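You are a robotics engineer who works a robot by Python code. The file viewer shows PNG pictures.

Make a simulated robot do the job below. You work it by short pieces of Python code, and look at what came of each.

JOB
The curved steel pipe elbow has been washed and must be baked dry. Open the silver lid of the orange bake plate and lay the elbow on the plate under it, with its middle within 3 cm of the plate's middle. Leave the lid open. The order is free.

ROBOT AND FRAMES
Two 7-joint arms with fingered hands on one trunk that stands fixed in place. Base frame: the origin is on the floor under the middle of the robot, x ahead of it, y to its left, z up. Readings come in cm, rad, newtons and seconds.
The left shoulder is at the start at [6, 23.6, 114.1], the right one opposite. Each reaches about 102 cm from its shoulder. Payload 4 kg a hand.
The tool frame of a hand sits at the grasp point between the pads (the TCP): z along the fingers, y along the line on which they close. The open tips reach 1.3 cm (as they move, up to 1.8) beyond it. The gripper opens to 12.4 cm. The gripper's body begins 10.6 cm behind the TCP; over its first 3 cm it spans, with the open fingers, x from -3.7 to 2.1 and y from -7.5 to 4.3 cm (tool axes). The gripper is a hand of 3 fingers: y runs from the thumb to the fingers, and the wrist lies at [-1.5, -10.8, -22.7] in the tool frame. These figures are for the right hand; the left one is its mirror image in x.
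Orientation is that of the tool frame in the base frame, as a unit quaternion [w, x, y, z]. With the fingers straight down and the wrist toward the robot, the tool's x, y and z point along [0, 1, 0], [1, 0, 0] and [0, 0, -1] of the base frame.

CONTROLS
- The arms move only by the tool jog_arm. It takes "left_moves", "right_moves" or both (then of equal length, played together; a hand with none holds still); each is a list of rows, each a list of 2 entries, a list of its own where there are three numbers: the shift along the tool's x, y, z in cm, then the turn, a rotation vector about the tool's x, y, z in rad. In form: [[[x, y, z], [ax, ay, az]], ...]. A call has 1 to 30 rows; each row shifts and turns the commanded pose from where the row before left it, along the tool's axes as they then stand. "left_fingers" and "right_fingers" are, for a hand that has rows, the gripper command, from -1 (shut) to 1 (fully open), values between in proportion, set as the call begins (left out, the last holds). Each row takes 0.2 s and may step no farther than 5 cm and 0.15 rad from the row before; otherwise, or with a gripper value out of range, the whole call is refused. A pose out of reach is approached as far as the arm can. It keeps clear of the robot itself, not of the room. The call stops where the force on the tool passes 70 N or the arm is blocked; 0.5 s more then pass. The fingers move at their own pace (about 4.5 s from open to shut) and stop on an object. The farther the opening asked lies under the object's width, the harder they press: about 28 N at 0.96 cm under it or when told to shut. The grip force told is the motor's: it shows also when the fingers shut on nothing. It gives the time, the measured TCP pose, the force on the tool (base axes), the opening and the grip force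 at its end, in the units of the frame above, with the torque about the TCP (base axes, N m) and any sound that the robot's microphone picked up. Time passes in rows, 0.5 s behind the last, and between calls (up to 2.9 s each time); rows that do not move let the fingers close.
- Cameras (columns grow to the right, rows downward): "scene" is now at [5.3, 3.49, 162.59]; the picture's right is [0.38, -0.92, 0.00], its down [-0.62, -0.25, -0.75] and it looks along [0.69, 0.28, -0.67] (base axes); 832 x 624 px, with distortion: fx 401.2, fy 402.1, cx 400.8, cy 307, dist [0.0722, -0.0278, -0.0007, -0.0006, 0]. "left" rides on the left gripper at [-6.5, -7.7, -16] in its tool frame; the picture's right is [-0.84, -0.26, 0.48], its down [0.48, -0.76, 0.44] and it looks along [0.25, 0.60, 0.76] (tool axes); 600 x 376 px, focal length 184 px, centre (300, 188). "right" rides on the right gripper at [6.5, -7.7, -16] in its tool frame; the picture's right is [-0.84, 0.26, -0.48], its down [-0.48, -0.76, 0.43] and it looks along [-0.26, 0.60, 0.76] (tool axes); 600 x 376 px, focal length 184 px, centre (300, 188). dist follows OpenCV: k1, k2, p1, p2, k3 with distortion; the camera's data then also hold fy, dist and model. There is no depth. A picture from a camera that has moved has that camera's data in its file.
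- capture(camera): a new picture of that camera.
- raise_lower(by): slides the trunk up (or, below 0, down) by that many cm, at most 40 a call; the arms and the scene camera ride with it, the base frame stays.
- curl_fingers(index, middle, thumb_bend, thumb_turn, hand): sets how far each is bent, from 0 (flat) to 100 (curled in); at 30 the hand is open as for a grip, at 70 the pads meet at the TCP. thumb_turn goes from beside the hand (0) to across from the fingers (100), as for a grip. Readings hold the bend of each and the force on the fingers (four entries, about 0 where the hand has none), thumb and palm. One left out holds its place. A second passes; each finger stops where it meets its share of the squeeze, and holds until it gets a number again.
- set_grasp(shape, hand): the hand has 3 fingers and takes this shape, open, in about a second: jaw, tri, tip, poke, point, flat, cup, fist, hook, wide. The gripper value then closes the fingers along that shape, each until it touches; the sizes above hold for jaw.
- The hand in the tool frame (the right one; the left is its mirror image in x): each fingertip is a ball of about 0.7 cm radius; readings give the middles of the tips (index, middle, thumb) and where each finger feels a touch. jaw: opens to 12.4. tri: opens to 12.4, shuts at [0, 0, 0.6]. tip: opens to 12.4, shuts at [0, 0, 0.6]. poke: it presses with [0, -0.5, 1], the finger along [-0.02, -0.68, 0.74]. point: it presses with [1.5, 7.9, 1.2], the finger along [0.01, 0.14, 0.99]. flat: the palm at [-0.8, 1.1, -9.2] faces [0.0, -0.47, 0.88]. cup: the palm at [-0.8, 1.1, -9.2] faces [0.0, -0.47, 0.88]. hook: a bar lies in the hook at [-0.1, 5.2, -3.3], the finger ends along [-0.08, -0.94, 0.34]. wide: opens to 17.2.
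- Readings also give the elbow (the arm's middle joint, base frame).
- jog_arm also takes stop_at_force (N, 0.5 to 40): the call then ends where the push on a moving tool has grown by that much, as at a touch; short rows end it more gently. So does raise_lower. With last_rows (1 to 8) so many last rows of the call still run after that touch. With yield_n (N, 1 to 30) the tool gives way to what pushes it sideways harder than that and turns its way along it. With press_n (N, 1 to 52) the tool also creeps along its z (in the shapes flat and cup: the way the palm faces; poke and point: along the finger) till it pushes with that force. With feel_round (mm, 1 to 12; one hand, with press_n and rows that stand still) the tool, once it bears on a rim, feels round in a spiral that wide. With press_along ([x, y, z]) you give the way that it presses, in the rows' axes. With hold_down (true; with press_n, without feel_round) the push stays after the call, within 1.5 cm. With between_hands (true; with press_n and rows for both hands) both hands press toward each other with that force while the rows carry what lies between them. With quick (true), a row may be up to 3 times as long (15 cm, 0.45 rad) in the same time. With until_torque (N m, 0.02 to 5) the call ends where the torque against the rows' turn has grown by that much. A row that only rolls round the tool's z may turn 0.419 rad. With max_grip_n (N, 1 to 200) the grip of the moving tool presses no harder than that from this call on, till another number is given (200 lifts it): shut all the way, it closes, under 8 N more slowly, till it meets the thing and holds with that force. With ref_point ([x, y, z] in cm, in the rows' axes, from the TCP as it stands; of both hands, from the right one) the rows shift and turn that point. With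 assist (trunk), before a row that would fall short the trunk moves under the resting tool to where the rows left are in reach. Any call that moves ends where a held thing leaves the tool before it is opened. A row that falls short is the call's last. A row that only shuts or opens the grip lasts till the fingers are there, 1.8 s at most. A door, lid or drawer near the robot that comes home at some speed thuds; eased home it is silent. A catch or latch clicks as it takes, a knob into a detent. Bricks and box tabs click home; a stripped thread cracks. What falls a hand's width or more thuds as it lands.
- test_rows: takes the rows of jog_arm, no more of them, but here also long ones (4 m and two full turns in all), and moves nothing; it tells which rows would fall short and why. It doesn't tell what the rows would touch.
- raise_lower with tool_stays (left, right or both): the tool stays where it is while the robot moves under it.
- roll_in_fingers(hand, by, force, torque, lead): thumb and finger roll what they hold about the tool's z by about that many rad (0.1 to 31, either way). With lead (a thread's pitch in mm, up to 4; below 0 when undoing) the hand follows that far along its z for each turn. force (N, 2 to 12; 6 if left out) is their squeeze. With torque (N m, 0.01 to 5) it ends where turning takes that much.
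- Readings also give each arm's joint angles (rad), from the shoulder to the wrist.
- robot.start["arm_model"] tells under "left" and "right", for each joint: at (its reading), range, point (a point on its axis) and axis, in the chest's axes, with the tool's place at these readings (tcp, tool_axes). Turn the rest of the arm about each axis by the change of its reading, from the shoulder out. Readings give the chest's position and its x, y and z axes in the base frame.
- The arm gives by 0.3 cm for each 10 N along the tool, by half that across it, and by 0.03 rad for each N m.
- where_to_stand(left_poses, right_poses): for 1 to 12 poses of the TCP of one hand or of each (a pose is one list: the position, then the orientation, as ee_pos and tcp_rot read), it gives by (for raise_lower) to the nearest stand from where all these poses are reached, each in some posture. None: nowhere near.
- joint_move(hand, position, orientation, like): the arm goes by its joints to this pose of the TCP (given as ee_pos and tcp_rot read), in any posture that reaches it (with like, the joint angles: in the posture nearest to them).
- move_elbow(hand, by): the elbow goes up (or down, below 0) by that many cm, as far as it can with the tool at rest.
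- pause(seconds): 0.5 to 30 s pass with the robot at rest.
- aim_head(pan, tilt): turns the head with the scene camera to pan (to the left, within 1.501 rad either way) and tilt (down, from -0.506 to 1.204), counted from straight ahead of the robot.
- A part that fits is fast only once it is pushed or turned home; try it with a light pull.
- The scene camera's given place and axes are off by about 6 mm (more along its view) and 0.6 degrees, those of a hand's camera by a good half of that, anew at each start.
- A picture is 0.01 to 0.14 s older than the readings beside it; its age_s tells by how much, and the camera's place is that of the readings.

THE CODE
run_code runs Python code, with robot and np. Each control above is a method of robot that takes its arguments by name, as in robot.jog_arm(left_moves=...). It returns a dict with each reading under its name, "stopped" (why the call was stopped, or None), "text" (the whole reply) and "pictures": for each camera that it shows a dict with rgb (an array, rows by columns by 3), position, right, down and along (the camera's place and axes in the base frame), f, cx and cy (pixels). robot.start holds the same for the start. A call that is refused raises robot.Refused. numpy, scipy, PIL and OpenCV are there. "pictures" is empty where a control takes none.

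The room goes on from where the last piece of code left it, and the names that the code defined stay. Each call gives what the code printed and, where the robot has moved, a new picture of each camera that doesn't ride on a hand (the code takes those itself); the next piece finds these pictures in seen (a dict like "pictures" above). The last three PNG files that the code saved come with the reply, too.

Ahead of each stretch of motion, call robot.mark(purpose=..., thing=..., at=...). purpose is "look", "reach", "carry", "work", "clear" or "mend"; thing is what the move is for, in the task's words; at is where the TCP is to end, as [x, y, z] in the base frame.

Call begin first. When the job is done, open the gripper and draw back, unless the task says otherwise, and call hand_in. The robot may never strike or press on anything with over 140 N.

Request:
begin()

```text
The code runs in /workdir/runs/start0.
time: 0.0
left_ee_pos: [47.06, 41.33, 141.83]
left_tcp_rot: [0.0, 0.706, 0.708, -0.001]
left_wrist_force: [0.5, -0.2, -0.6]
left_ft_torque: [0.0, 0.02, 0.01]
left_finger_gap: 12.34
left_grip_force: 0.1
left_shape: jaw
left_bend: [30.0, 30.0, 30.0, 98.0]
left_finger forces: [0.0, 0.1, 0.1, 0.1, 0.0, 0.0]
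left_fingertips: [[-0.89, 6.83, 0.5], [0.89, 6.86, 0.47], [-0.04, -6.91, 0.18]]
left_joint angles: [0.079, -0.206, 0.04, 1.492, -0.265, 1.185, -0.141]
left_elbow: [1.55, 36.98, 151.51]
right_ee_pos: [43.93, 3.34, 145.54]
right_tcp_rot: [-0.001, 0.707, 0.707, -0.001]
right_wrist_force: [0.6, 0.3, -0.2]
right_ft_torque: [0.02, 0.0, 0.0]
right_finger_gap: 12.37
right_grip_force: 0.0
right_shape: jaw
right_bend: [30.0, 30.0, 30.0, 98.0]
right_finger forces: [0.1, 0.0, 0.0, 0.0, 0.0, 0.1]
right_fingertips: [[0.76, 6.91, 0.5], [-0.88, 6.86, 0.46], [0.03, -6.89, 0.21]]
right_joint angles: [-0.784, 0.244, 0.281, 1.318, -0.787, 1.525, 0.948]
right_elbow: [14.45, -26.79, 152.83]
trunk travel left (down, up): [-50.4, 8.6]
chest position: [0.12, 0.12, 114.12]
chest axes: [[1.0, 0.0, -0.0009], [0.0, 1.0, -0.0008], [0.0009, 0.0008, 1.0]]
head pan, tilt: [0.391, 0.728]
at 0 s; pictures: scene
```

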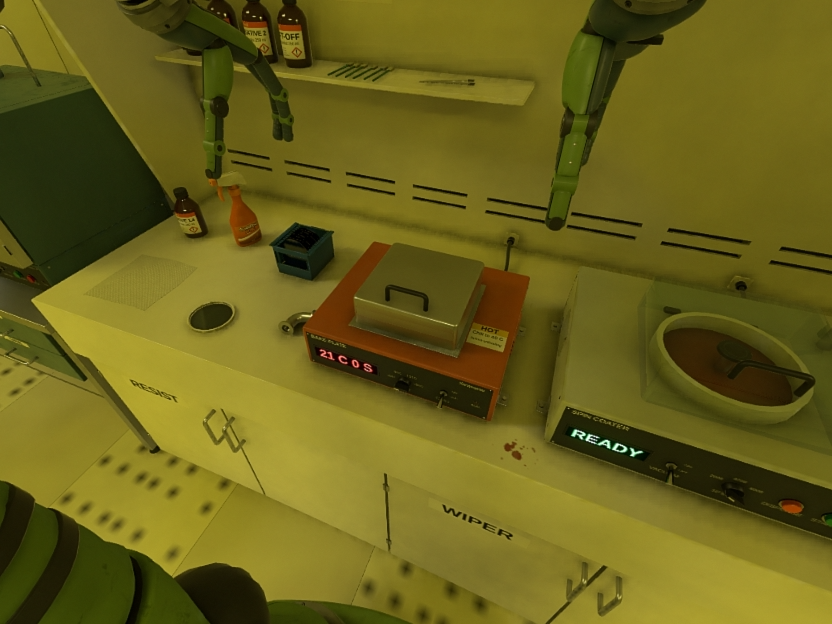

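```python
from PIL import Image
import cv2
print(robot.start.keys())
print(robot.start['arm_model'])
S0=robot.start['pictures']['scene']
print({k:v for k,v in S0.items() if k!='rgb'})
def crop(p,box,s,name,gain=1.0):
    im=p['rgb'] if isinstance(p,dict) else p
    im=np.clip(im.astype(float)*gain,0,255).astype(np.uint8)
    x0,y0,x1,y1=box
    Image.fromarray(im[y0:y1,x0:x1]).resize(((x1-x0)*s,(y1-y0)*s),Image.BICUBIC).save(name)
crop(S0,(260,220,560,440),4,'a.png',1.4)
L0=robot.capture(camera='left')['pictures']['left']
R0=robot.capture(camera='right')['pictures']['right']
print({k:v for k,v in L0.items() if k!='rgb'})
print({k:v for k,v in R0.items() if k!='rgb'})
crop(L0,(0,0,600,376),2,'b.png',1.3)
crop(R0,(0,0,600,376),2,'c.png',1.3)
```

```text
dict_keys(['stopped', 'text', 'time', 'left_ee_pos', 'left_tcp_rot', 'left_wrist_force', 'left_ft_torque', 'left_finger_gap', 'left_grip_force', 'left_shape', 'left_bend', 'left_finger forces', 'left_fingertips', 'left_joint angles', 'left_elbow', 'right_ee_pos', 'right_tcp_rot', 'right_wrist_force', 'right_ft_torque', 'right_finger_gap', 'right_grip_force', 'right_shape', 'right_bend', 'right_finger forces', 'right_fingertips', 'right_joint angles', 'right_elbow', 'trunk travel left (down, up)', 'chest position', 'chest axes', 'head pan, tilt', 'pictures', 'arm_model'])
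{'left': {'at': [0.07819, -0.20647, 0.03944, 1.49243, -0.26616, 1.18508, -0.14067], 'range': [[-2.25147, 2.25147], [-1.46608, 2.05949], [-2.56563, 2.56563], [0.03491, 2.56563], [-2.86234, 2.86234], [-2.00713, 2.00713], [-3.00197, 3.00197]], 'point': [[5.91, 17.58, -16.12], [5.9, 23.47, 0.05], [3.45, 27.28, 11.09], [1.57, 36.6, 37.54], [11.87, 39.36, 44.11], [36.09, 42.63, 50.49], [40.3, 42.64, 44.9]], 'axis': [[-0.0008, 0.3422, 0.9397], [-0.0779, 0.9368, -0.3412], [0.2053, -0.3198, -0.925], [-0.0393, 0.9416, -0.3343], [-0.9589, -0.1297, -0.2526], [-0.1119, 0.9902, -0.0837], [-0.6025, -0.0006, 0.7981]], 'slides': [False, False, False, False, False, False, False], 'tcp': [46.86, 41.14, 27.82], 'tool_axes': [[0.0, 1.0, 0.0007], [1.0, 0.0, 0.0009], [0.0009, 0.0007, -1.0]]}, 'right': {'at': [-0.784, 0.2447, 0.281, 1.31772, -0.78645, 1.52612, 0.94841], 'range': [[-2.25147, 2.25147], [-1.46608, 2.05949], [-2.56563, 2.56563], [0.03491, 2.56563], [-2.86234, 2.86234], [-2.00713, 2.00713], [-3.00197, 3.00197]], 'point': [[5.91, -17.73, -16.15], [5.9, -23.65, 0.02], [7.93, -25.71, 11.59], [14.5, -27.05, 38.88], [20.55, -18.93, 46.25], [32.98, 1.56, 54.23], [37.19, 1.56, 48.64]], 'axis': [[0.0008, 0.3436, -0.9391], [-0.7064, 0.665, 0.2427], [0.1707, -0.1727, 0.9701], [-0.8692, 0.4374, 0.2308], [0.4921, 0.8112, 0.3159], [-0.6487, 0.5837, -0.4884], [0.602, 0.0009, -0.7985]], 'slides': [False, False, False, False, False, False, False], 'tcp': [43.74, 3.09, 31.56], 'tool_axes': [[0.0002, 1.0, 0.0013], [1.0, -0.0002, 0.0002], [0.0002, 0.0013, -1.0]]}}
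{'position': array([  5.3 ,   3.49, 162.59]), 'right': array([ 3.813e-01, -9.245e-01,  4.000e-04]), 'down': array([-0.6159, -0.2543, -0.7457]), 'along': array([ 0.6894,  0.2841, -0.6663]), 'f': 401.2, 'cx': 400.8, 'cy': 307.0, 'fy': 402.1, 'dist': array([ 0.0722, -0.0278, -0.0007, -0.0006,  0.    ]), 'model': 'radial', 'age_s': 0.023}
{'position': array([ 39.46,  34.95, 158.04]), 'right': array([-0.2553, -0.8385, -0.4815]), 'down': array([-0.7612,  0.4814, -0.4348]), 'along': array([ 0.5963,  0.2556, -0.761 ]), 'f': 184.0, 'cx': 300.0, 'cy': 188.0, 'age_s': 0.033}
{'position': array([ 36.27,   9.8 , 161.46]), 'right': array([ 0.2558, -0.8378,  0.4823]), 'down': array([-0.7616, -0.482 , -0.4332]), 'along': array([ 0.5954, -0.2565, -0.7613]), 'f': 184.0, 'cx': 300.0, 'cy': 188.0, 'age_s': 0.052}
at 0 s; pictures: a.png, b.png, c.png
```

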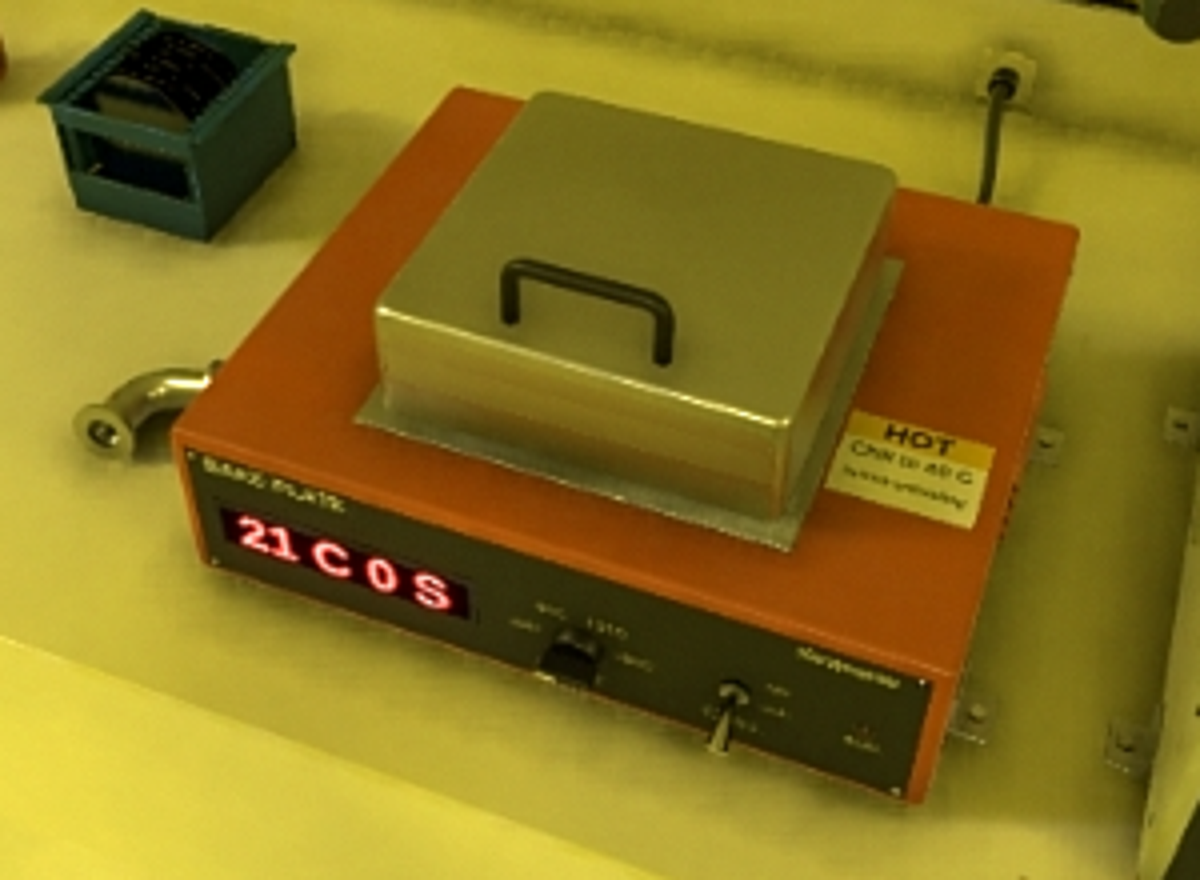

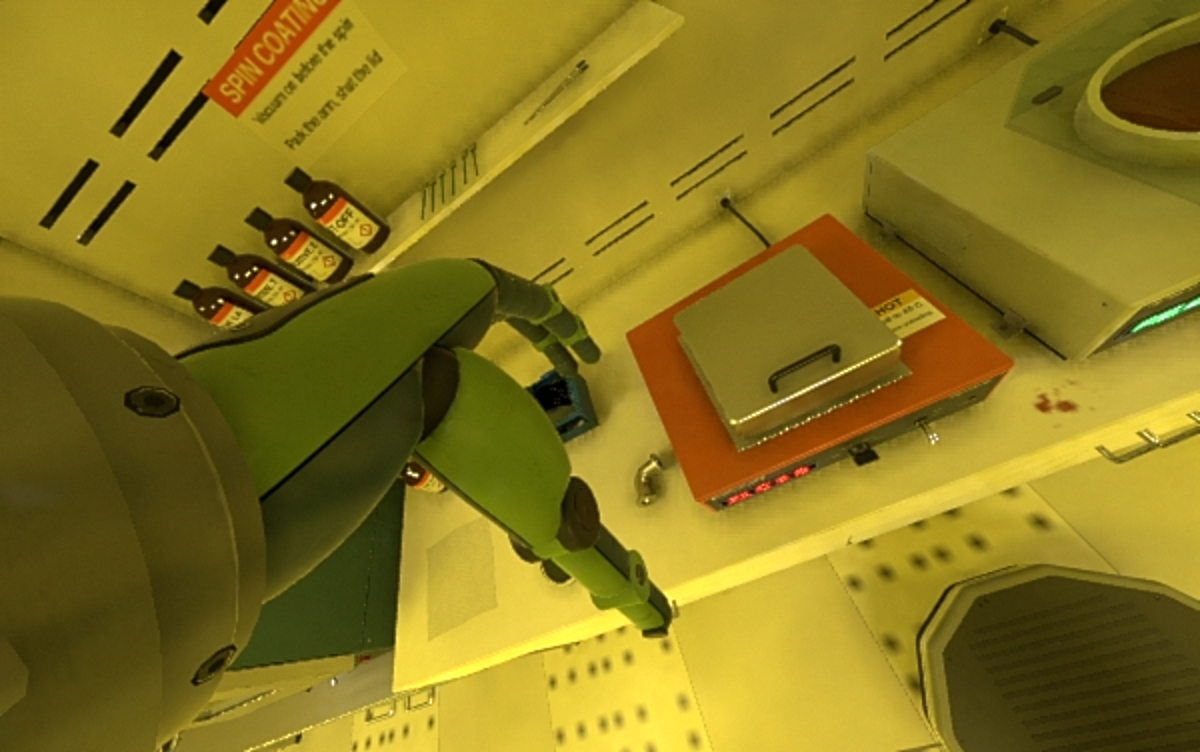

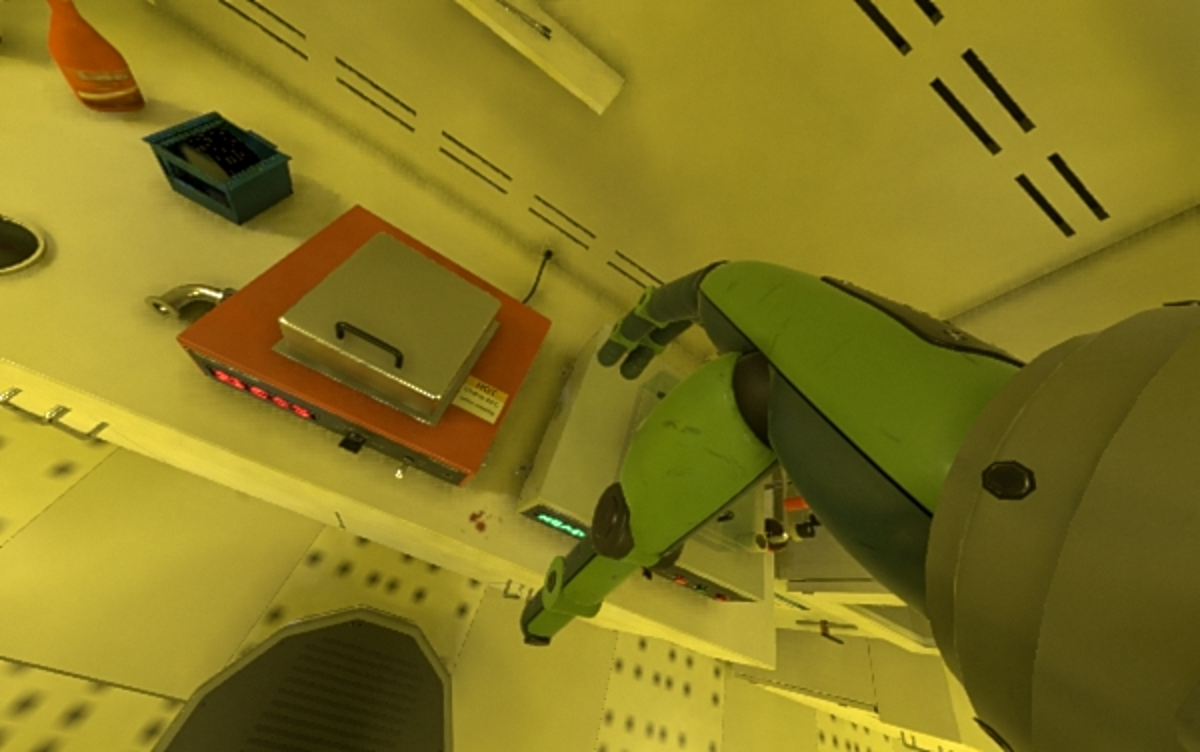

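```python
from scipy.spatial.transform import Rotation as Rot
def ray(p,u,v):
    if 'dist' in p:
        K=np.array([[p['f'],0,p['cx']],[0,p.get('fy',p['f']),p['cy']],[0,0,1]])
        x,y=cv2.undistortPoints(np.array([[[u,v]]],float),K,np.array(p['dist'],float)).ravel()
    else:
        x,y=(u-p['cx'])/p['f'],(v-p['cy'])/p['f']
    d=x*np.array(p['right'])+y*np.array(p['down'])+np.array(p['along'])
    return np.array(p['position'],float),d/np.linalg.norm(d)
def proj(p,X):
    X=np.atleast_2d(np.array(X,float))-p['position']
    c=np.stack([X@p['right'],X@p['down'],X@p['along']],1)
    x,y=c[:,0]/c[:,2],c[:,1]/c[:,2]
    if 'dist' in p:
        k1,k2,p1,p2,k3=p['dist'];r2=x*x+y*y
        f=1+k1*r2+k2*r2*r2+k3*r2**3
        x,y=x*f+2*p1*x*y+p2*(r2+2*x*x),y*f+p1*(r2+2*y*y)+2*p2*x*y
    return np.stack([x*p['f']+p['cx'],y*p.get('fy',p['f'])+p['cy']],1)
def tri(obs):
    A=np.zeros((3,3));b=np.zeros(3)
    for p,u,v in obs:
        o,d=ray(p,u,v);M=np.eye(3)-np.outer(d,d);A+=M;b+=M@o
    X=np.linalg.solve(A,b)
    return X,[np.round(proj(p,X)[0]-[u,v],1) for p,u,v in obs]
def onz(p,u,v,z):
    o,d=ray(p,u,v);return o+d*(z-o[2])/d[2]
crop(L0,(300,95,520,265),6,'b.png',1.3)
crop(R0,(65,90,285,250),6,'c.png',1.3)
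crop(S0,(340,230,500,370),8,'a.png',1.5)
```

```text
at 0 s; pictures: b.png, c.png, a.png
```

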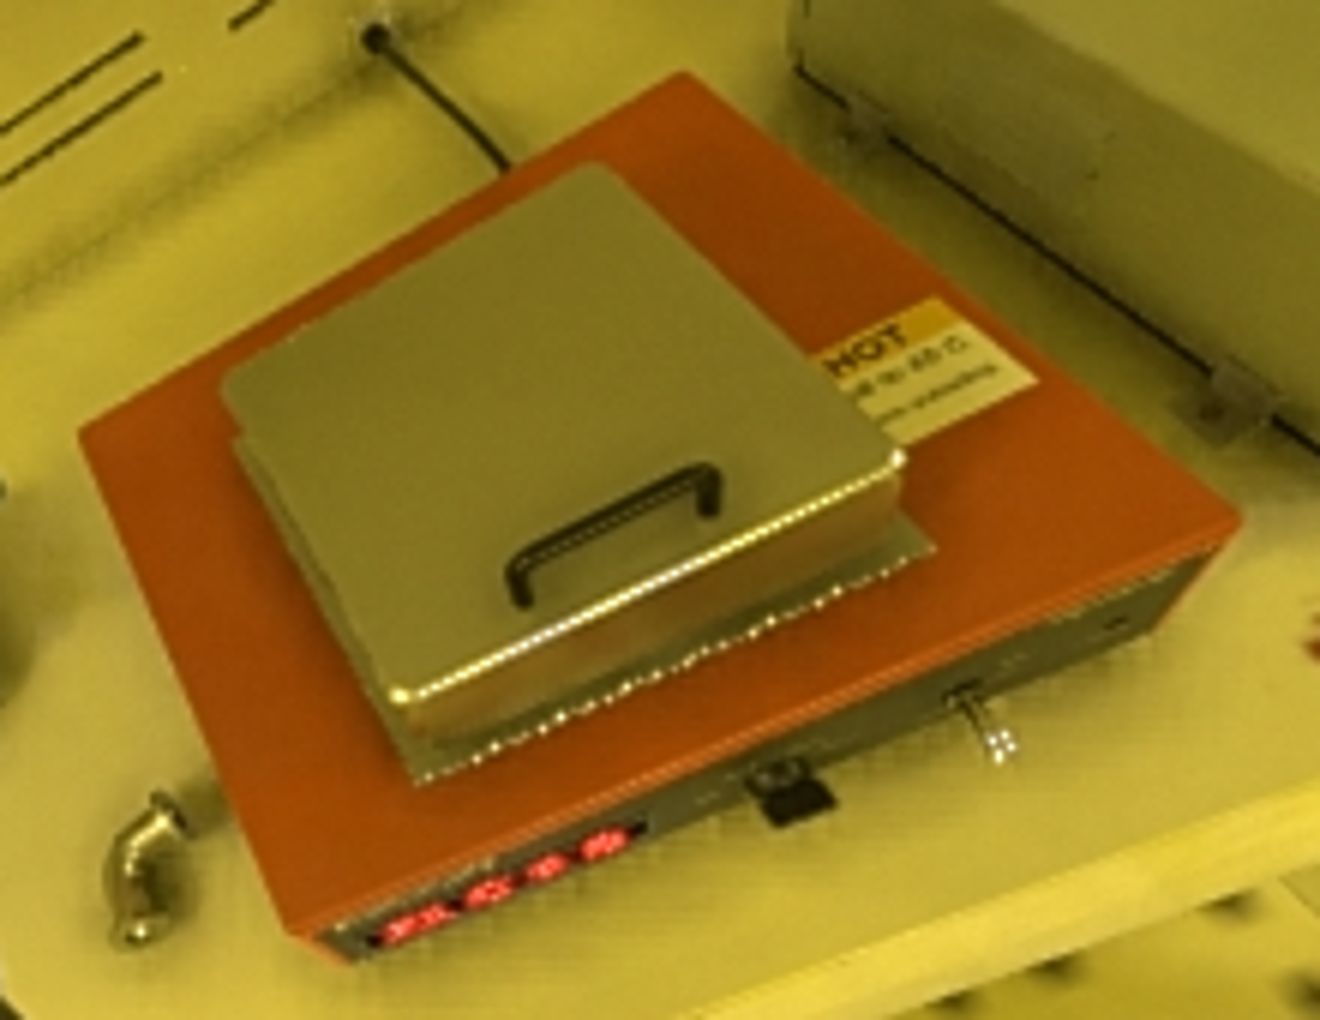

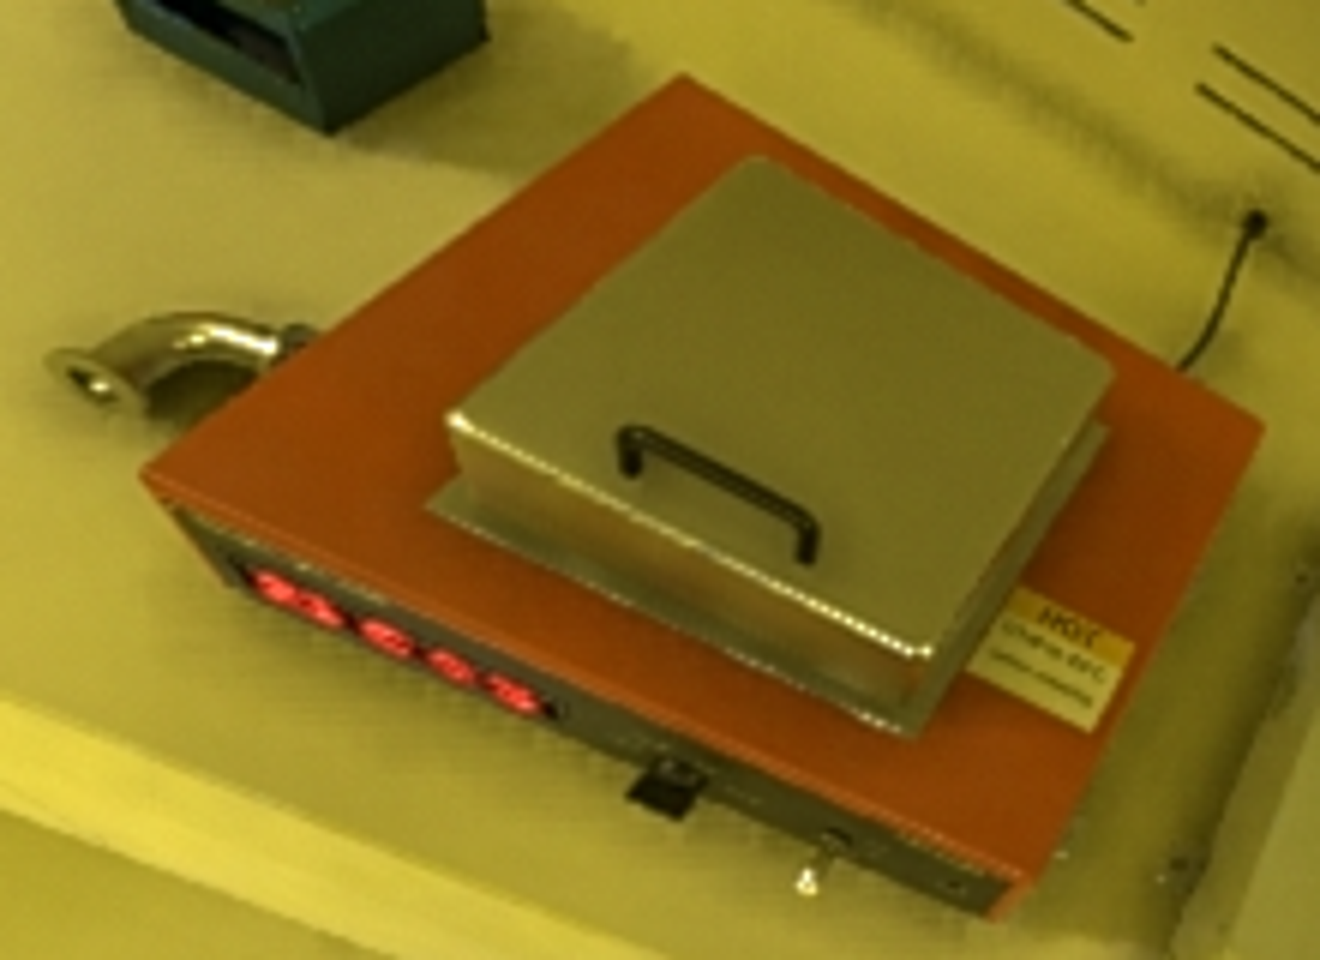

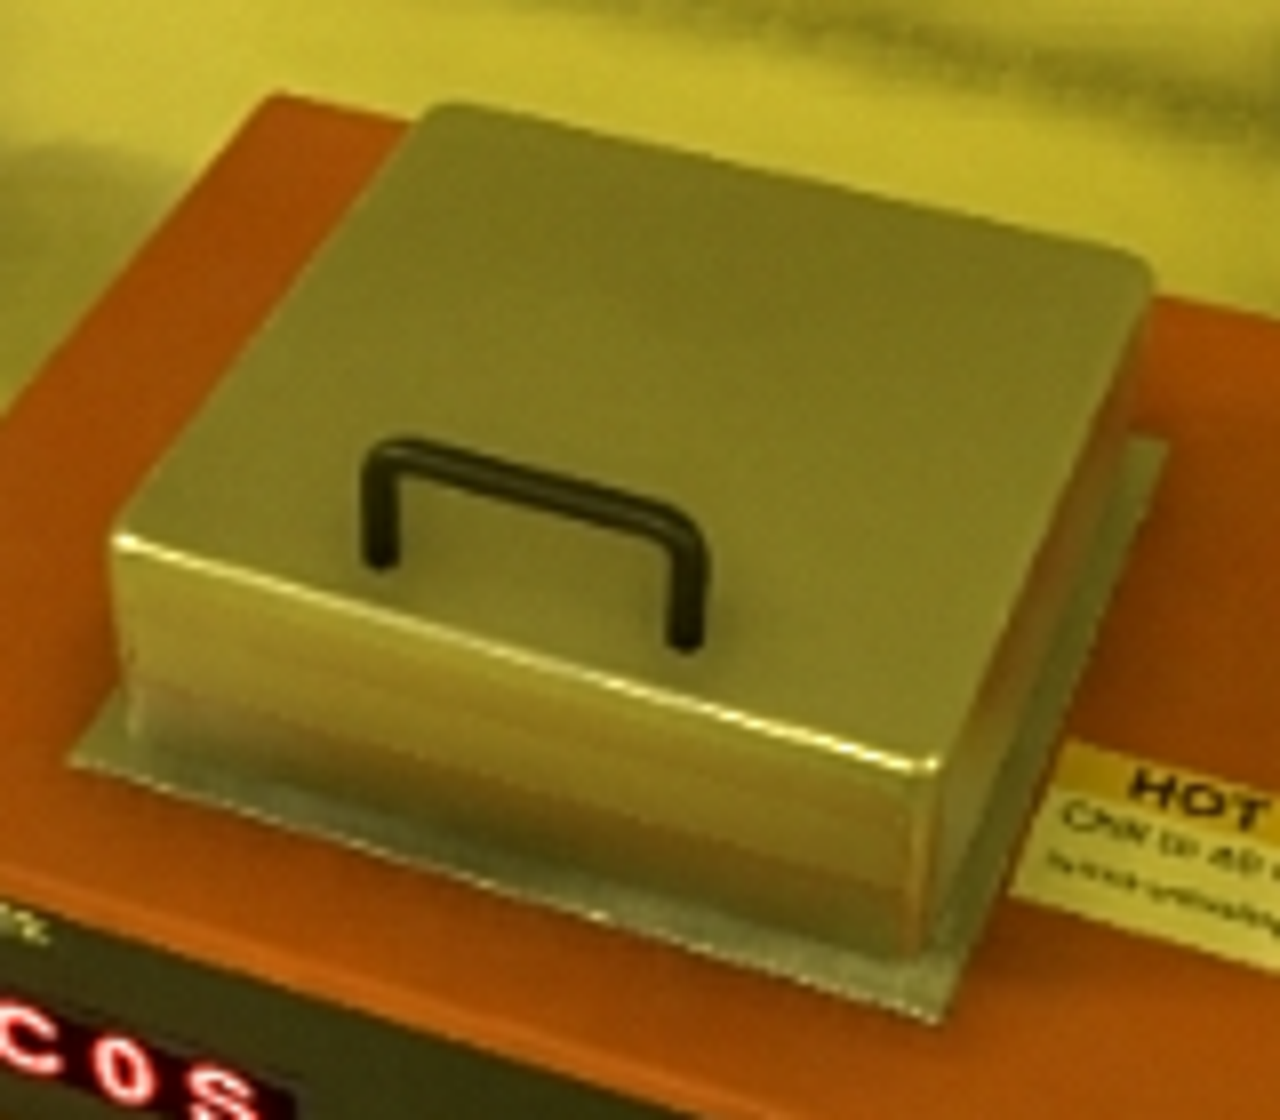

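```python
np.set_printoptions(precision=2,suppress=True,linewidth=150)
l=lambda x,y:(L0,300+x/6,95+y/6)
r=lambda x,y:(R0,65+x/6,90+y/6)
s=lambda x,y:(S0,340+x/8,230+y/8)
s4=lambda x,y:(S0,260+x/4,220+y/4)
pts={
'body FL':[l(287,931),r(138,472),s4(171,431)],
'body FR':[l(1246,517),r(1036,884),s4(957,676)],
'body BL':[l(76,432),r(683,70),s4(456,86)],
'body BR':[l(685,68),r(1268,425),s4(1080,228)],
'body FRbot':[l(1152,632),r(1000,920),s4(922,803)],
'body FLbot':[l(347,966),r(228,586),s4(203,564)],
'plate FL':[l(417,785),r(425,510),s(66,763)],
'plate FR':[l(937,547),r(914,738),s(940,1024)],
'plate BR':[r(1110,428),s(1170,443)],
'lid FL':[l(399,697),r(454,420),s(122,541)],
'lid FR':[l(898,457),r(922,652),s(925,766)],
'lid BL':[l(215,385),r(755,150),s(438,95)],
'lid BR':[l(595,155),r(1120,370),s(1162,260)],
'h L foot':[l(523,600),r(631,468),s(381,560)],
'h R foot':[l(708,510),r(806,556),s(685,642)],
'h L top':[l(512,563),r(626,428),s(378,445)],
'h R top':[l(711,466),r(815,519),s(692,527)],
'socket':[l(376,38),r(1256,221),s4(1003,80)],
'elbow near':[l(133,935),r(88,381),s4(102,433)],
'elbow far':[l(170,812),r(300,345)],
'switch':[l(1000,745),r(806,882),s4(718,745)],
'label FR':[l(1040,380),r(1092,733),s4(974,529)],
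}
P={}
for k,o in pts.items():
    P[k],e=tri(o);print(k,P[k],e)
print('shelf', tri([(S0,524,104),(L0,683/2,19/2),(R0,601/2,113/2)]), tri([(S0,535,82),(R0,624/2,81/2)]))
```

```text
body FL [ 54.25  45.98 101.54] [array([-0.1,  0.5]), array([-1.6, -0.9]), array([1.9, 0.6])]
body FR [ 53.94   4.03 101.96] [array([1. , 0.4]), array([ 0.2, -0.9]), array([-0.2,  0.5])]
body BL [ 89.19  45.54 102.5 ] [array([ 0.1, -0.2]), array([-1.6, -1.2]), array([1.5, 1.1])]
body BR [ 89.08   4.09 102.52] [array([ 0.8, -0.3]), array([-0.3, -1.1]), array([0.2, 1.2])]
body FRbot [54.17  4.12 90.94] [array([ 0.7, -1.2]), array([-0.7, -0.4]), array([-0.4,  1.3])]
body FLbot [54.05 45.61 91.06] [array([-0.1,  0.3]), array([-1.8, -0.7]), array([1.9, 0.6])]
plate FL [ 57.87  36.97 102.28] [array([0.3, 0.4]), array([-1.2, -1.1]), array([1.4, 0.7])]
plate FR [ 57.8   13.   102.54] [array([0.3, 0.3]), array([-0.1, -0.5]), array([0.4, 0.2])]
plate BR [ 79.97  12.77 104.42] [array([-0.4, -0.1]), array([0.7, 0. ])]
lid FL [ 59.4   35.57 109.33] [array([0.4, 0.4]), array([-1. , -1.3]), array([1.2, 0.7])]
lid FR [ 59.26  14.42 109.49] [array([0.6, 0.6]), array([-0.1, -0.9]), array([0.6, 0.3])]
lid BL [ 80.38  35.79 109.89] [array([ 0.3, -0.6]), array([-1.4, -1.4]), array([0.8, 1.5])]
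lid BR [ 80.45  13.96 109.84] [array([1., 0.]), array([-0.4, -1.6]), array([0.4, 1.3])]
h L foot [ 60.77  29.01 109.82] [array([0.3, 0.3]), array([-0.7, -0.8]), array([0.9, 0.5])]
h R foot [ 60.75  20.99 109.84] [array([0.4, 0.1]), array([-0.4, -0.7]), array([0.5, 0.5])]
h L top [ 60.7   28.97 113.49] [array([0.6, 0.5]), array([-0.7, -1.5]), array([0.9, 0.8])]
h R top [ 60.74  20.92 113.51] [array([ 0.4, -0. ]), array([-0.7, -0.8]), array([0.8, 0.7])]
socket [114.81  12.36  95.68] [array([ 0.5, -0.7]), array([-0.7, -1.1]), array([0.5, 1.5])]
elbow near [60.39 56.85 91.53] [array([0.1, 0.2]), array([-1.6, -1.1]), array([1.4, 0.8])]
elbow far [66.81 51.83 91.52] [array([-0.2, -0.4]), array([-0.4,  0.4])]
switch [51.07 14.05 95.  ] [array([0.1, 0.5]), array([ 0.2, -0.2]), array([ 0.1, -0.2])]
label FR [ 62.56   5.1  102.5 ] [array([1., 0.]), array([ 0., -1.]), array([-0.3,  0.9])]
shelf (array([102.48,  14.99, 135.92]), [array([-0.4,  2.9]), array([ 0.7, -0.5]), array([ 0.4, -2.4])]) (array([103.86,  13.91, 140.34]), [array([-0.3,  0.1]), array([ 0.2, -0. ])])
at 0 s; pictures: none, as the robot has not moved
```

```python
from scipy.optimize import least_squares
def adj(p,d):
    q=dict(p);Rm=Rot.from_rotvec(d[3:6]).as_matrix()
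    B=np.stack([p['right'],p['down'],p['along']],1)
    q['position']=p['position']+B@d[:3]
    B2=B@Rm
    q['right'],q['down'],q['along']=B2[:,0],B2[:,1],B2[:,2]
    return q
names=[k for k in pts if k not in('lid BL','lid BR','plate BR')]
def cam_i(p): return 0 if 'dist' in p else (2 if p is R0 else 1)
def res(x):
    D=x[:18].reshape(3,6);X=dict(zip(names,x[18:].reshape(-1,3)));o=[]
    for i,sg in enumerate([1,.55,.55]):
        o+=list(D[i,:3]/(0.45*sg))+list(D[i,3:]/(0.007*sg))
    for k in names:
        for p,u,v in pts[k]:
            o+=list((proj(adj(p,D[cam_i(p)]),X[k])[0]-[u,v])/0.4)
    for g in (['body FL','body FR','body BL','body BR'],['plate FL','plate FR'],['lid FL','lid FR'],['h L foot','h R foot'],['h L top','h R top'],['body FRbot','body FLbot']):
        z=np.array([X[k][2] for k in g]);o+=list((z-z.mean())/0.1)
    return np.array(o)
sol=least_squares(res,np.r_[np.zeros(18),np.concatenate([P[k] for k in names])])
D=sol.x[:18].reshape(3,6);print(D[:,:3],np.degrees(D[:,3:]),sol.cost)
for k,X in zip(names,sol.x[18:].reshape(-1,3)):print(k,X)
Sa,La,Ra=adj(S0,D[0]),adj(L0,D[1]),adj(R0,D[2])
print('plate BR',onz(Sa,*s(1170,443)[1:],102.4),onz(Ra,*r(1110,428)[1:],102.4),'BL',onz(La,*l(230,436)[1:],102.4))
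for z in (103,106,109): print('bump',onz(La,*l(300,328)[1:],z),onz(Ra,*r(910,238)[1:],z))
print('counter edge',onz(Sa,33,300,90),onz(Sa,400,427,90))
def pose_pitch(phi,yaw=0):
    c,s_=np.cos(phi),np.sin(phi)
    M=np.array([[0,1,0],[s_,0,c],[c,0,-s_]]).T
    return Rot.from_euler('z',yaw)*Rot.from_matrix(M)
def q_of(R): q=R.as_quat();return [q[3],q[0],q[1],q[2]]
def R_of(q): return Rot.from_quat([q[1],q[2],q[3],q[0]])
H=np.array([81.,25,103]);B0=np.array([60.75,25,113.3])
def bar(th,H=H,B=B0): return H+Rot.from_euler('y',th).apply(B-H)
for th in (80,90,100,110):
    for ph in (60,70,75,80,85,90):
        w=robot.where_to_stand(left_poses=[[float(v) for v in list(bar(np.radians(th)))+q_of(pose_pitch(np.radians(ph)))]])
        print(th,ph,bar(np.radians(th)),w['text'][:160])
crop(S0,(110,0,330,200),5,'a.png',1.6)
crop(L0,(330,115,420,180),12,'b.png',1.5)
crop(R0,(180,105,270,170),12,'c.png',1.5)
```

```text
[[-0.11 -0.03  0.47]
 [ 0.03  0.27  0.07]
 [ 0.32 -0.09 -0.11]] [[-0.41  0.29  0.38]
 [ 0.13 -0.03 -0.  ]
 [ 0.04 -0.18 -0.07]] 27.002743880148227
body FL [ 54.38  46.08 101.  ]
body FR [ 54.17   3.79 101.02]
body BL [ 90.45  45.97 101.02]
body BR [ 90.24   3.66 101.03]
body FRbot [54.34  3.93 90.05]
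body FLbot [54.3  45.87 90.1 ]
plate FL [ 58.1   37.07 101.56]
plate FR [ 58.06  12.85 101.58]
lid FL [ 59.68  35.66 108.6 ]
lid FR [ 59.56  14.3  108.62]
h L foot [ 61.1   29.05 108.99]
h R foot [ 61.08  20.93 108.98]
h L top [ 61.05  29.01 112.71]
h R top [ 61.06  20.86 112.71]
socket [116.96  12.03  93.68]
elbow near [60.56 56.97 90.94]
elbow far [66.71 51.8  91.78]
switch [51.2  13.92 94.03]
label FR [ 62.97   4.83 101.45]
plate BR [ 81.36  12.65 102.4 ] [ 81.74  12.76 102.4 ] BL [ 82.24  36.91 102.4 ]
bump [ 86.41  30.04 103.  ] [ 86.48  29.05 103.  ]
bump [ 83.84  30.31 106.  ] [ 83.92  28.06 106.  ]
bump [ 81.26  30.59 109.  ] [ 81.36  27.07 109.  ]
counter edge [ 45.97 124.33  90.  ] [46.24 20.37 90.  ]
80 60 [ 87.63  25.   124.73] by: 0.0
80 70 [ 87.63  25.   124.73] by: 0.0
80 75 [ 87.63  25.   124.73] by: 0.0
80 80 [ 87.63  25.   124.73] by: None
80 85 [ 87.63  25.   124.73] by: None
80 90 [ 87.63  25.   124.73] by: None
90 60 [ 91.3   25.   123.25] by: 0.0
90 70 [ 91.3   25.   123.25] by: 0.0
90 75 [ 91.3   25.   123.25] by: None
90 80 [ 91.3   25.   123.25] by: None
90 85 [ 91.3   25.   123.25] by: None
90 90 [ 91.3   25.   123.25] by: None
100 60 [ 94.66  25.   121.15] by: 0.0
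100 70 [ 94.66  25.   121.15] by: None
100 75 [ 94.66  25.   121.15] by: None
100 80 [ 94.66  25.   121.15] by: None
100 85 [ 94.66  25.   121.15] by: None
100 90 [ 94.66  25.   121.15] by: None
110 60 [ 97.6   25.   118.51] by: 0.0
110 70 [ 97.6   25.   118.51] by: None
110 75 [ 97.6   25.   118.51] by: None
110 80 [ 97.6   25.   118.51] by: None
110 85 [ 97.6   25.   118.51] by: None
110 90 [ 97.6   25.   118.51] by: None
at 0 s; pictures: scene, a.png, b.png, c.png
```

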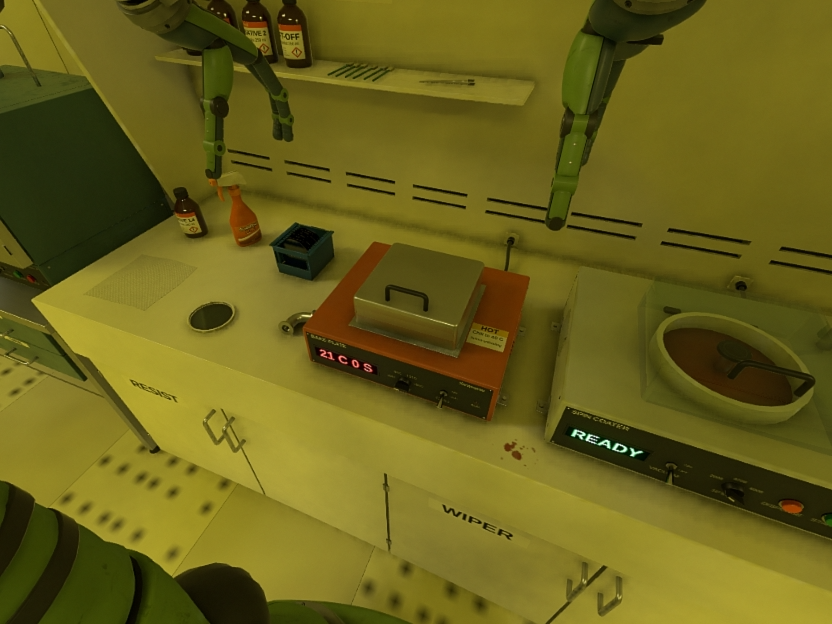

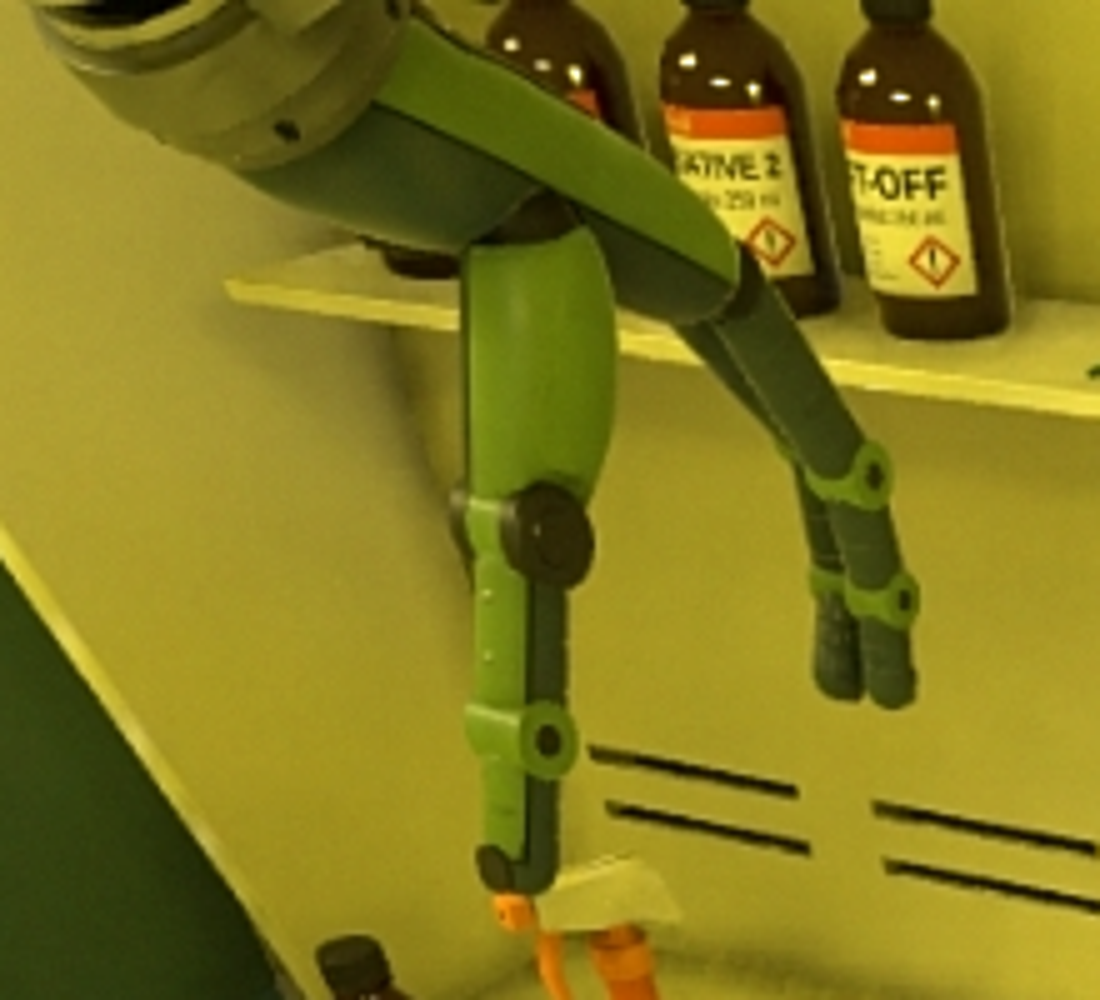

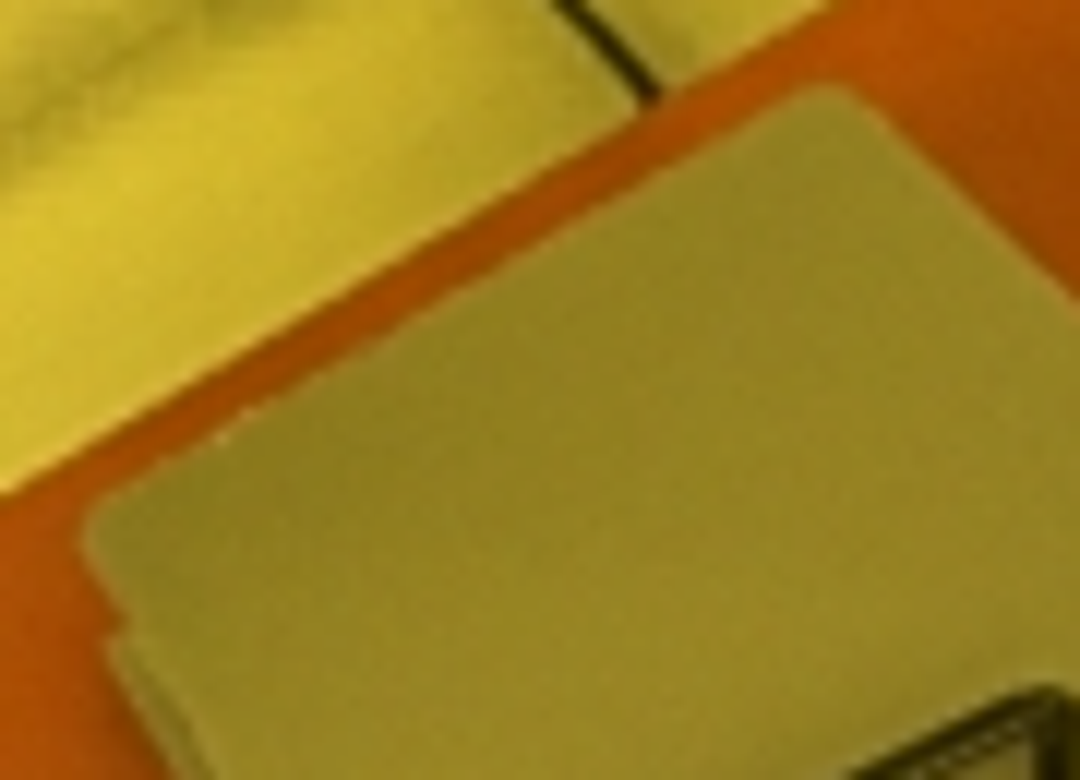

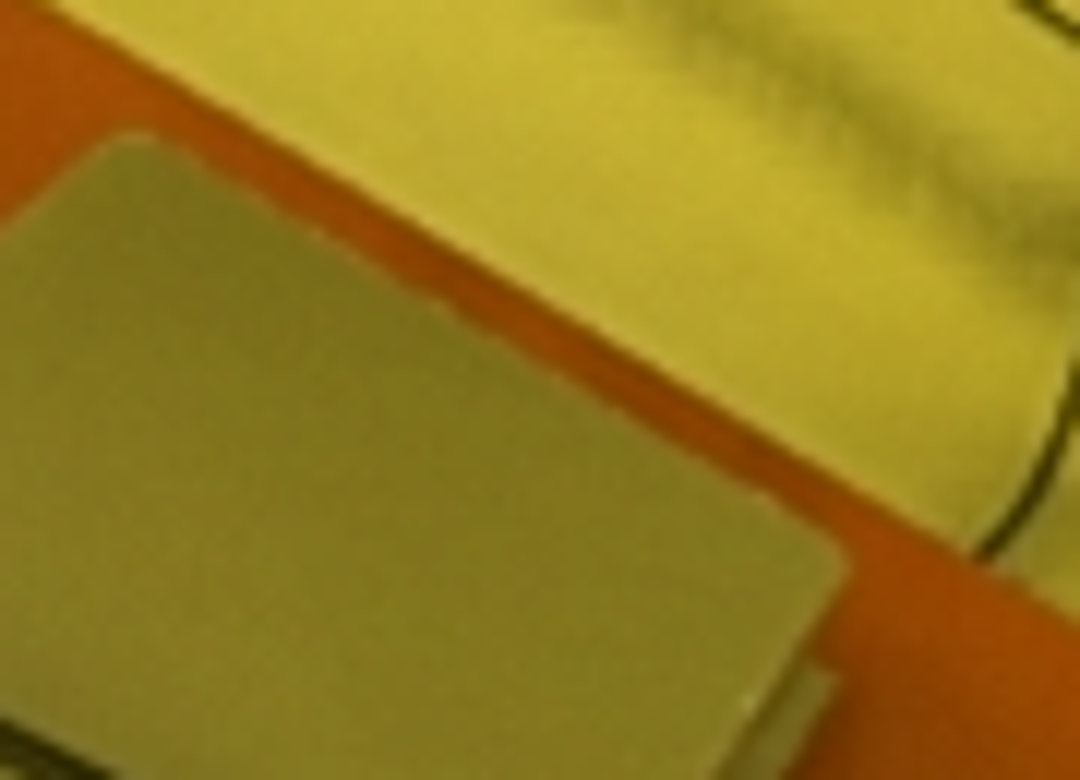

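```python
from scipy.spatial.transform import Slerp
last=robot.start
def cur(): return np.array(last['left_ee_pos'],float),R_of(last['left_tcp_rot'])
def to_rows(poses,start=None):
    p,R=start or cur();rows=[]
    for p2,R2 in poses:
        rows.append([[float(v) for v in R.inv().apply(np.array(p2)-p)],[float(v) for v in (R.inv()*R2).as_rotvec()]]);p,R=np.array(p2,float),R2
    return rows
rad=np.radians
H=np.array([81.5,25,102.]);B0=np.array([61.05,25,112.5])
for th,ph in ((80,80),(90,75),(90,80),(90,90),(100,70),(100,80)):
    rows=to_rows([(B0,pose_pitch(rad(55))),(bar(rad(45),H,B0),pose_pitch(rad(68))),(bar(rad(th),H,B0),pose_pitch(rad(ph)))])
    print(th,ph,robot.test_rows(left_moves=rows)['text'])
```

```text
80 80 every row is in reach
left fingertips at the last pose, as now bent (base frame): [[95.1, 24.0, 124.7], [95.1, 25.7, 124.7], [81.5, 24.9, 122.6]]
90 75 every row is in reach
left fingertips at the last pose, as now bent (base frame): [[98.7, 24.0, 123.8], [98.7, 25.7, 123.8], [85.3, 24.8, 120.5]]
90 80 every row is in reach
left fingertips at the last pose, as now bent (base frame): [[98.8, 24.0, 123.2], [98.8, 25.7, 123.2], [85.2, 24.8, 121.1]]
90 90 left hand would fall short: row 3 (row 3: joint 7 at its end (1 is at the shoulder); short by 3.0 cm and 0.07 rad; no clear posture reaches the last pose from here; it does with the tool turned by [0.0, -0.524, 0.0] rad about the base axes; with assist the robot looks for a place from which the rows are in reach)
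left fingertips at the last pose, as now bent (base frame): [[98.8, 24.0, 122.0], [98.8, 25.7, 122.0], [85.0, 24.8, 122.3]]
100 70 every row is in reach
left fingertips at the last pose, as now bent (base frame): [[102.0, 24.0, 122.3], [102.0, 25.7, 122.3], [88.9, 24.8, 117.8]]
100 80 left hand would fall short: row 3 (row 3: joint 7 at its end (1 is at the shoulder); short by 2.2 cm and 0.017 rad; no clear posture reaches the last pose from here; it does with the tool turned by [0.367, -0.367, 0.07] rad about the base axes; with assist the robot looks for a place from which the rows are in reach)
left fingertips at the last pose, as now bent (base frame): [[102.2, 24.0, 121.1], [102.2, 25.7, 121.1], [88.6, 24.8, 119.0]]
at 0 s; pictures: scene
```

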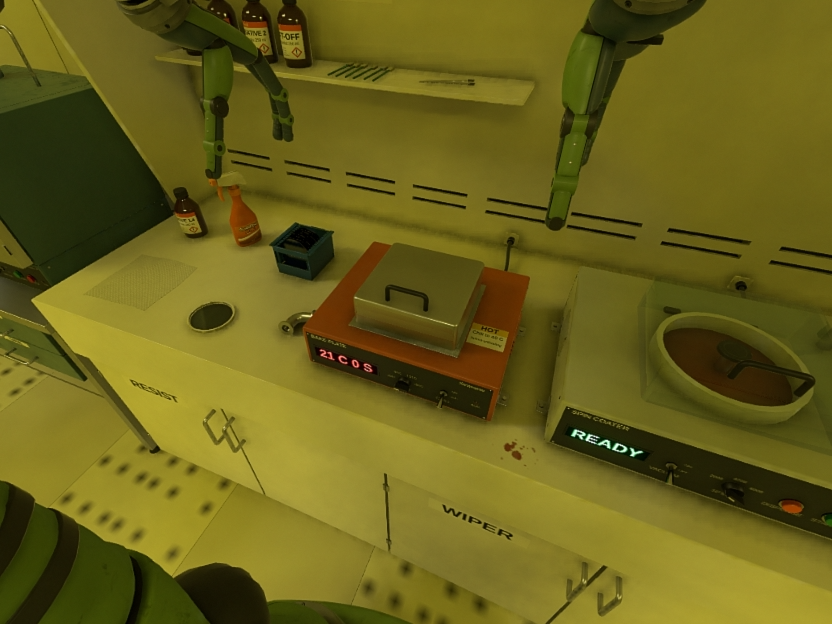

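```python
def show(o,keys=('left_ee_pos','left_tcp_rot','left_wrist_force','left_ft_torque','left_finger_gap','left_grip_force','left_finger forces','left_fingertips','left_joint angles','left_elbow')):
    print(o['text'])
def jog(poses,**kw):
    global last
    last=robot.jog_arm(left_moves=to_rows(poses),**kw);return last
def ease(t): return 0.5*t+0.5*(3*t*t-2*t**3)
def bez(ctrl,R1,n,start=None):
    p0,R0_=start or cur();C=[p0]+[np.array(c,float) for c in ctrl]
    def B(t):
        Q=C
        while len(Q)>1:Q=[(1-t)*a+t*b for a,b in zip(Q,Q[1:])]
        return Q[0]
    ts=np.linspace(0,1,200);X=np.array([B(t) for t in ts]);L=np.r_[0,np.cumsum(np.linalg.norm(np.diff(X,axis=0),axis=1))]
    sl=Slerp([0,1],Rot.concatenate([R0_,R1]));out=[]
    for i in range(1,n+1):
        e=ease(i/n);out.append((B(np.interp(e*L[-1],L,ts)),sl(min(e,1))))
    return out
def gval(gap): return 2*gap/12.4-1
Rg=pose_pitch(rad(57));zg=Rg.apply([0,0,1])
pre=B0-6*zg
robot.mark(purpose='reach',thing='handle of the silver lid',at=[float(v) for v in B0+0.4*zg])
last=robot.raise_lower(by=8)
print(last['left_ee_pos'],last['stopped'])
path=bez([pre-8*zg,pre],Rg,11)
t=robot.test_rows(left_moves=to_rows(path))['text'];print(t)
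if t.startswith('every'):
    jog(path,left_fingers=gval(3.2));show(last)
L1=robot.capture(camera='left')['pictures']['left']
crop(L1,(0,0,600,376),2,'b.png',1.3)
```

```text
[47.07, 41.39, 149.66] None
every row is in reach
left fingertips at the last pose, as now bent (base frame): [[63.7, 24.1, 121.1], [63.7, 25.8, 121.1], [52.0, 24.9, 113.8]]
time: 6.0
left_ee_pos: [57.68, 24.91, 117.85]
left_tcp_rot: [0.202, 0.679, 0.677, 0.201]
left_wrist_force: [0.0, 0.8, -0.5]
left_ft_torque: [0.0, -0.01, 0.04]
left_finger_gap: 3.34
left_grip_force: 0.0
left_shape: jaw
left_bend: [60.0, 60.0, 59.0, 100.0]
left_finger forces: [0.0, 0.0, 0.0, 0.1, 0.1, 0.0]
left_fingertips: [[-0.76, 2.25, 0.52], [0.99, 2.24, 0.3], [0.01, -2.5, 0.74]]
left_joint angles: [1.836, -0.518, 1.658, 2.508, -0.284, -0.742, 0.323]
left_elbow: [14.92, 17.75, 160.89]
right_ee_pos: [44.02, 3.2, 153.5]
right_tcp_rot: [-0.001, 0.707, 0.707, -0.001]
right_wrist_force: [0.1, -0.3, -0.1]
right_ft_torque: [-0.01, 0.03, 0.01]
right_finger_gap: 12.37
right_grip_force: 0.1
right_shape: jaw
right_bend: [30.0, 30.0, 30.0, 98.0]
right_finger forces: [0.0, 0.0, 0.0, 0.1, 0.0, 0.1]
right_fingertips: [[0.76, 6.91, 0.5], [-0.88, 6.86, 0.46], [0.03, -6.89, 0.21]]
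right_joint angles: [-0.791, 0.246, 0.274, 1.316, -0.785, 1.527, 0.946]
right_elbow: [14.41, -27.24, 160.87]
left joints allow a turn about the tool's z of: [5.934, -4.189]
trunk travel left (down, up): [-58.4, 0.6]
chest position: [0.22, 0.07, 122.12]
chest axes: [[1.0, 0.0, -0.0012], [0.0, 1.0, -0.0002], [0.0012, 0.0002, 1.0]]
head pan, tilt: [0.391, 0.728]
at 6 s; pictures: scene, b.png
```

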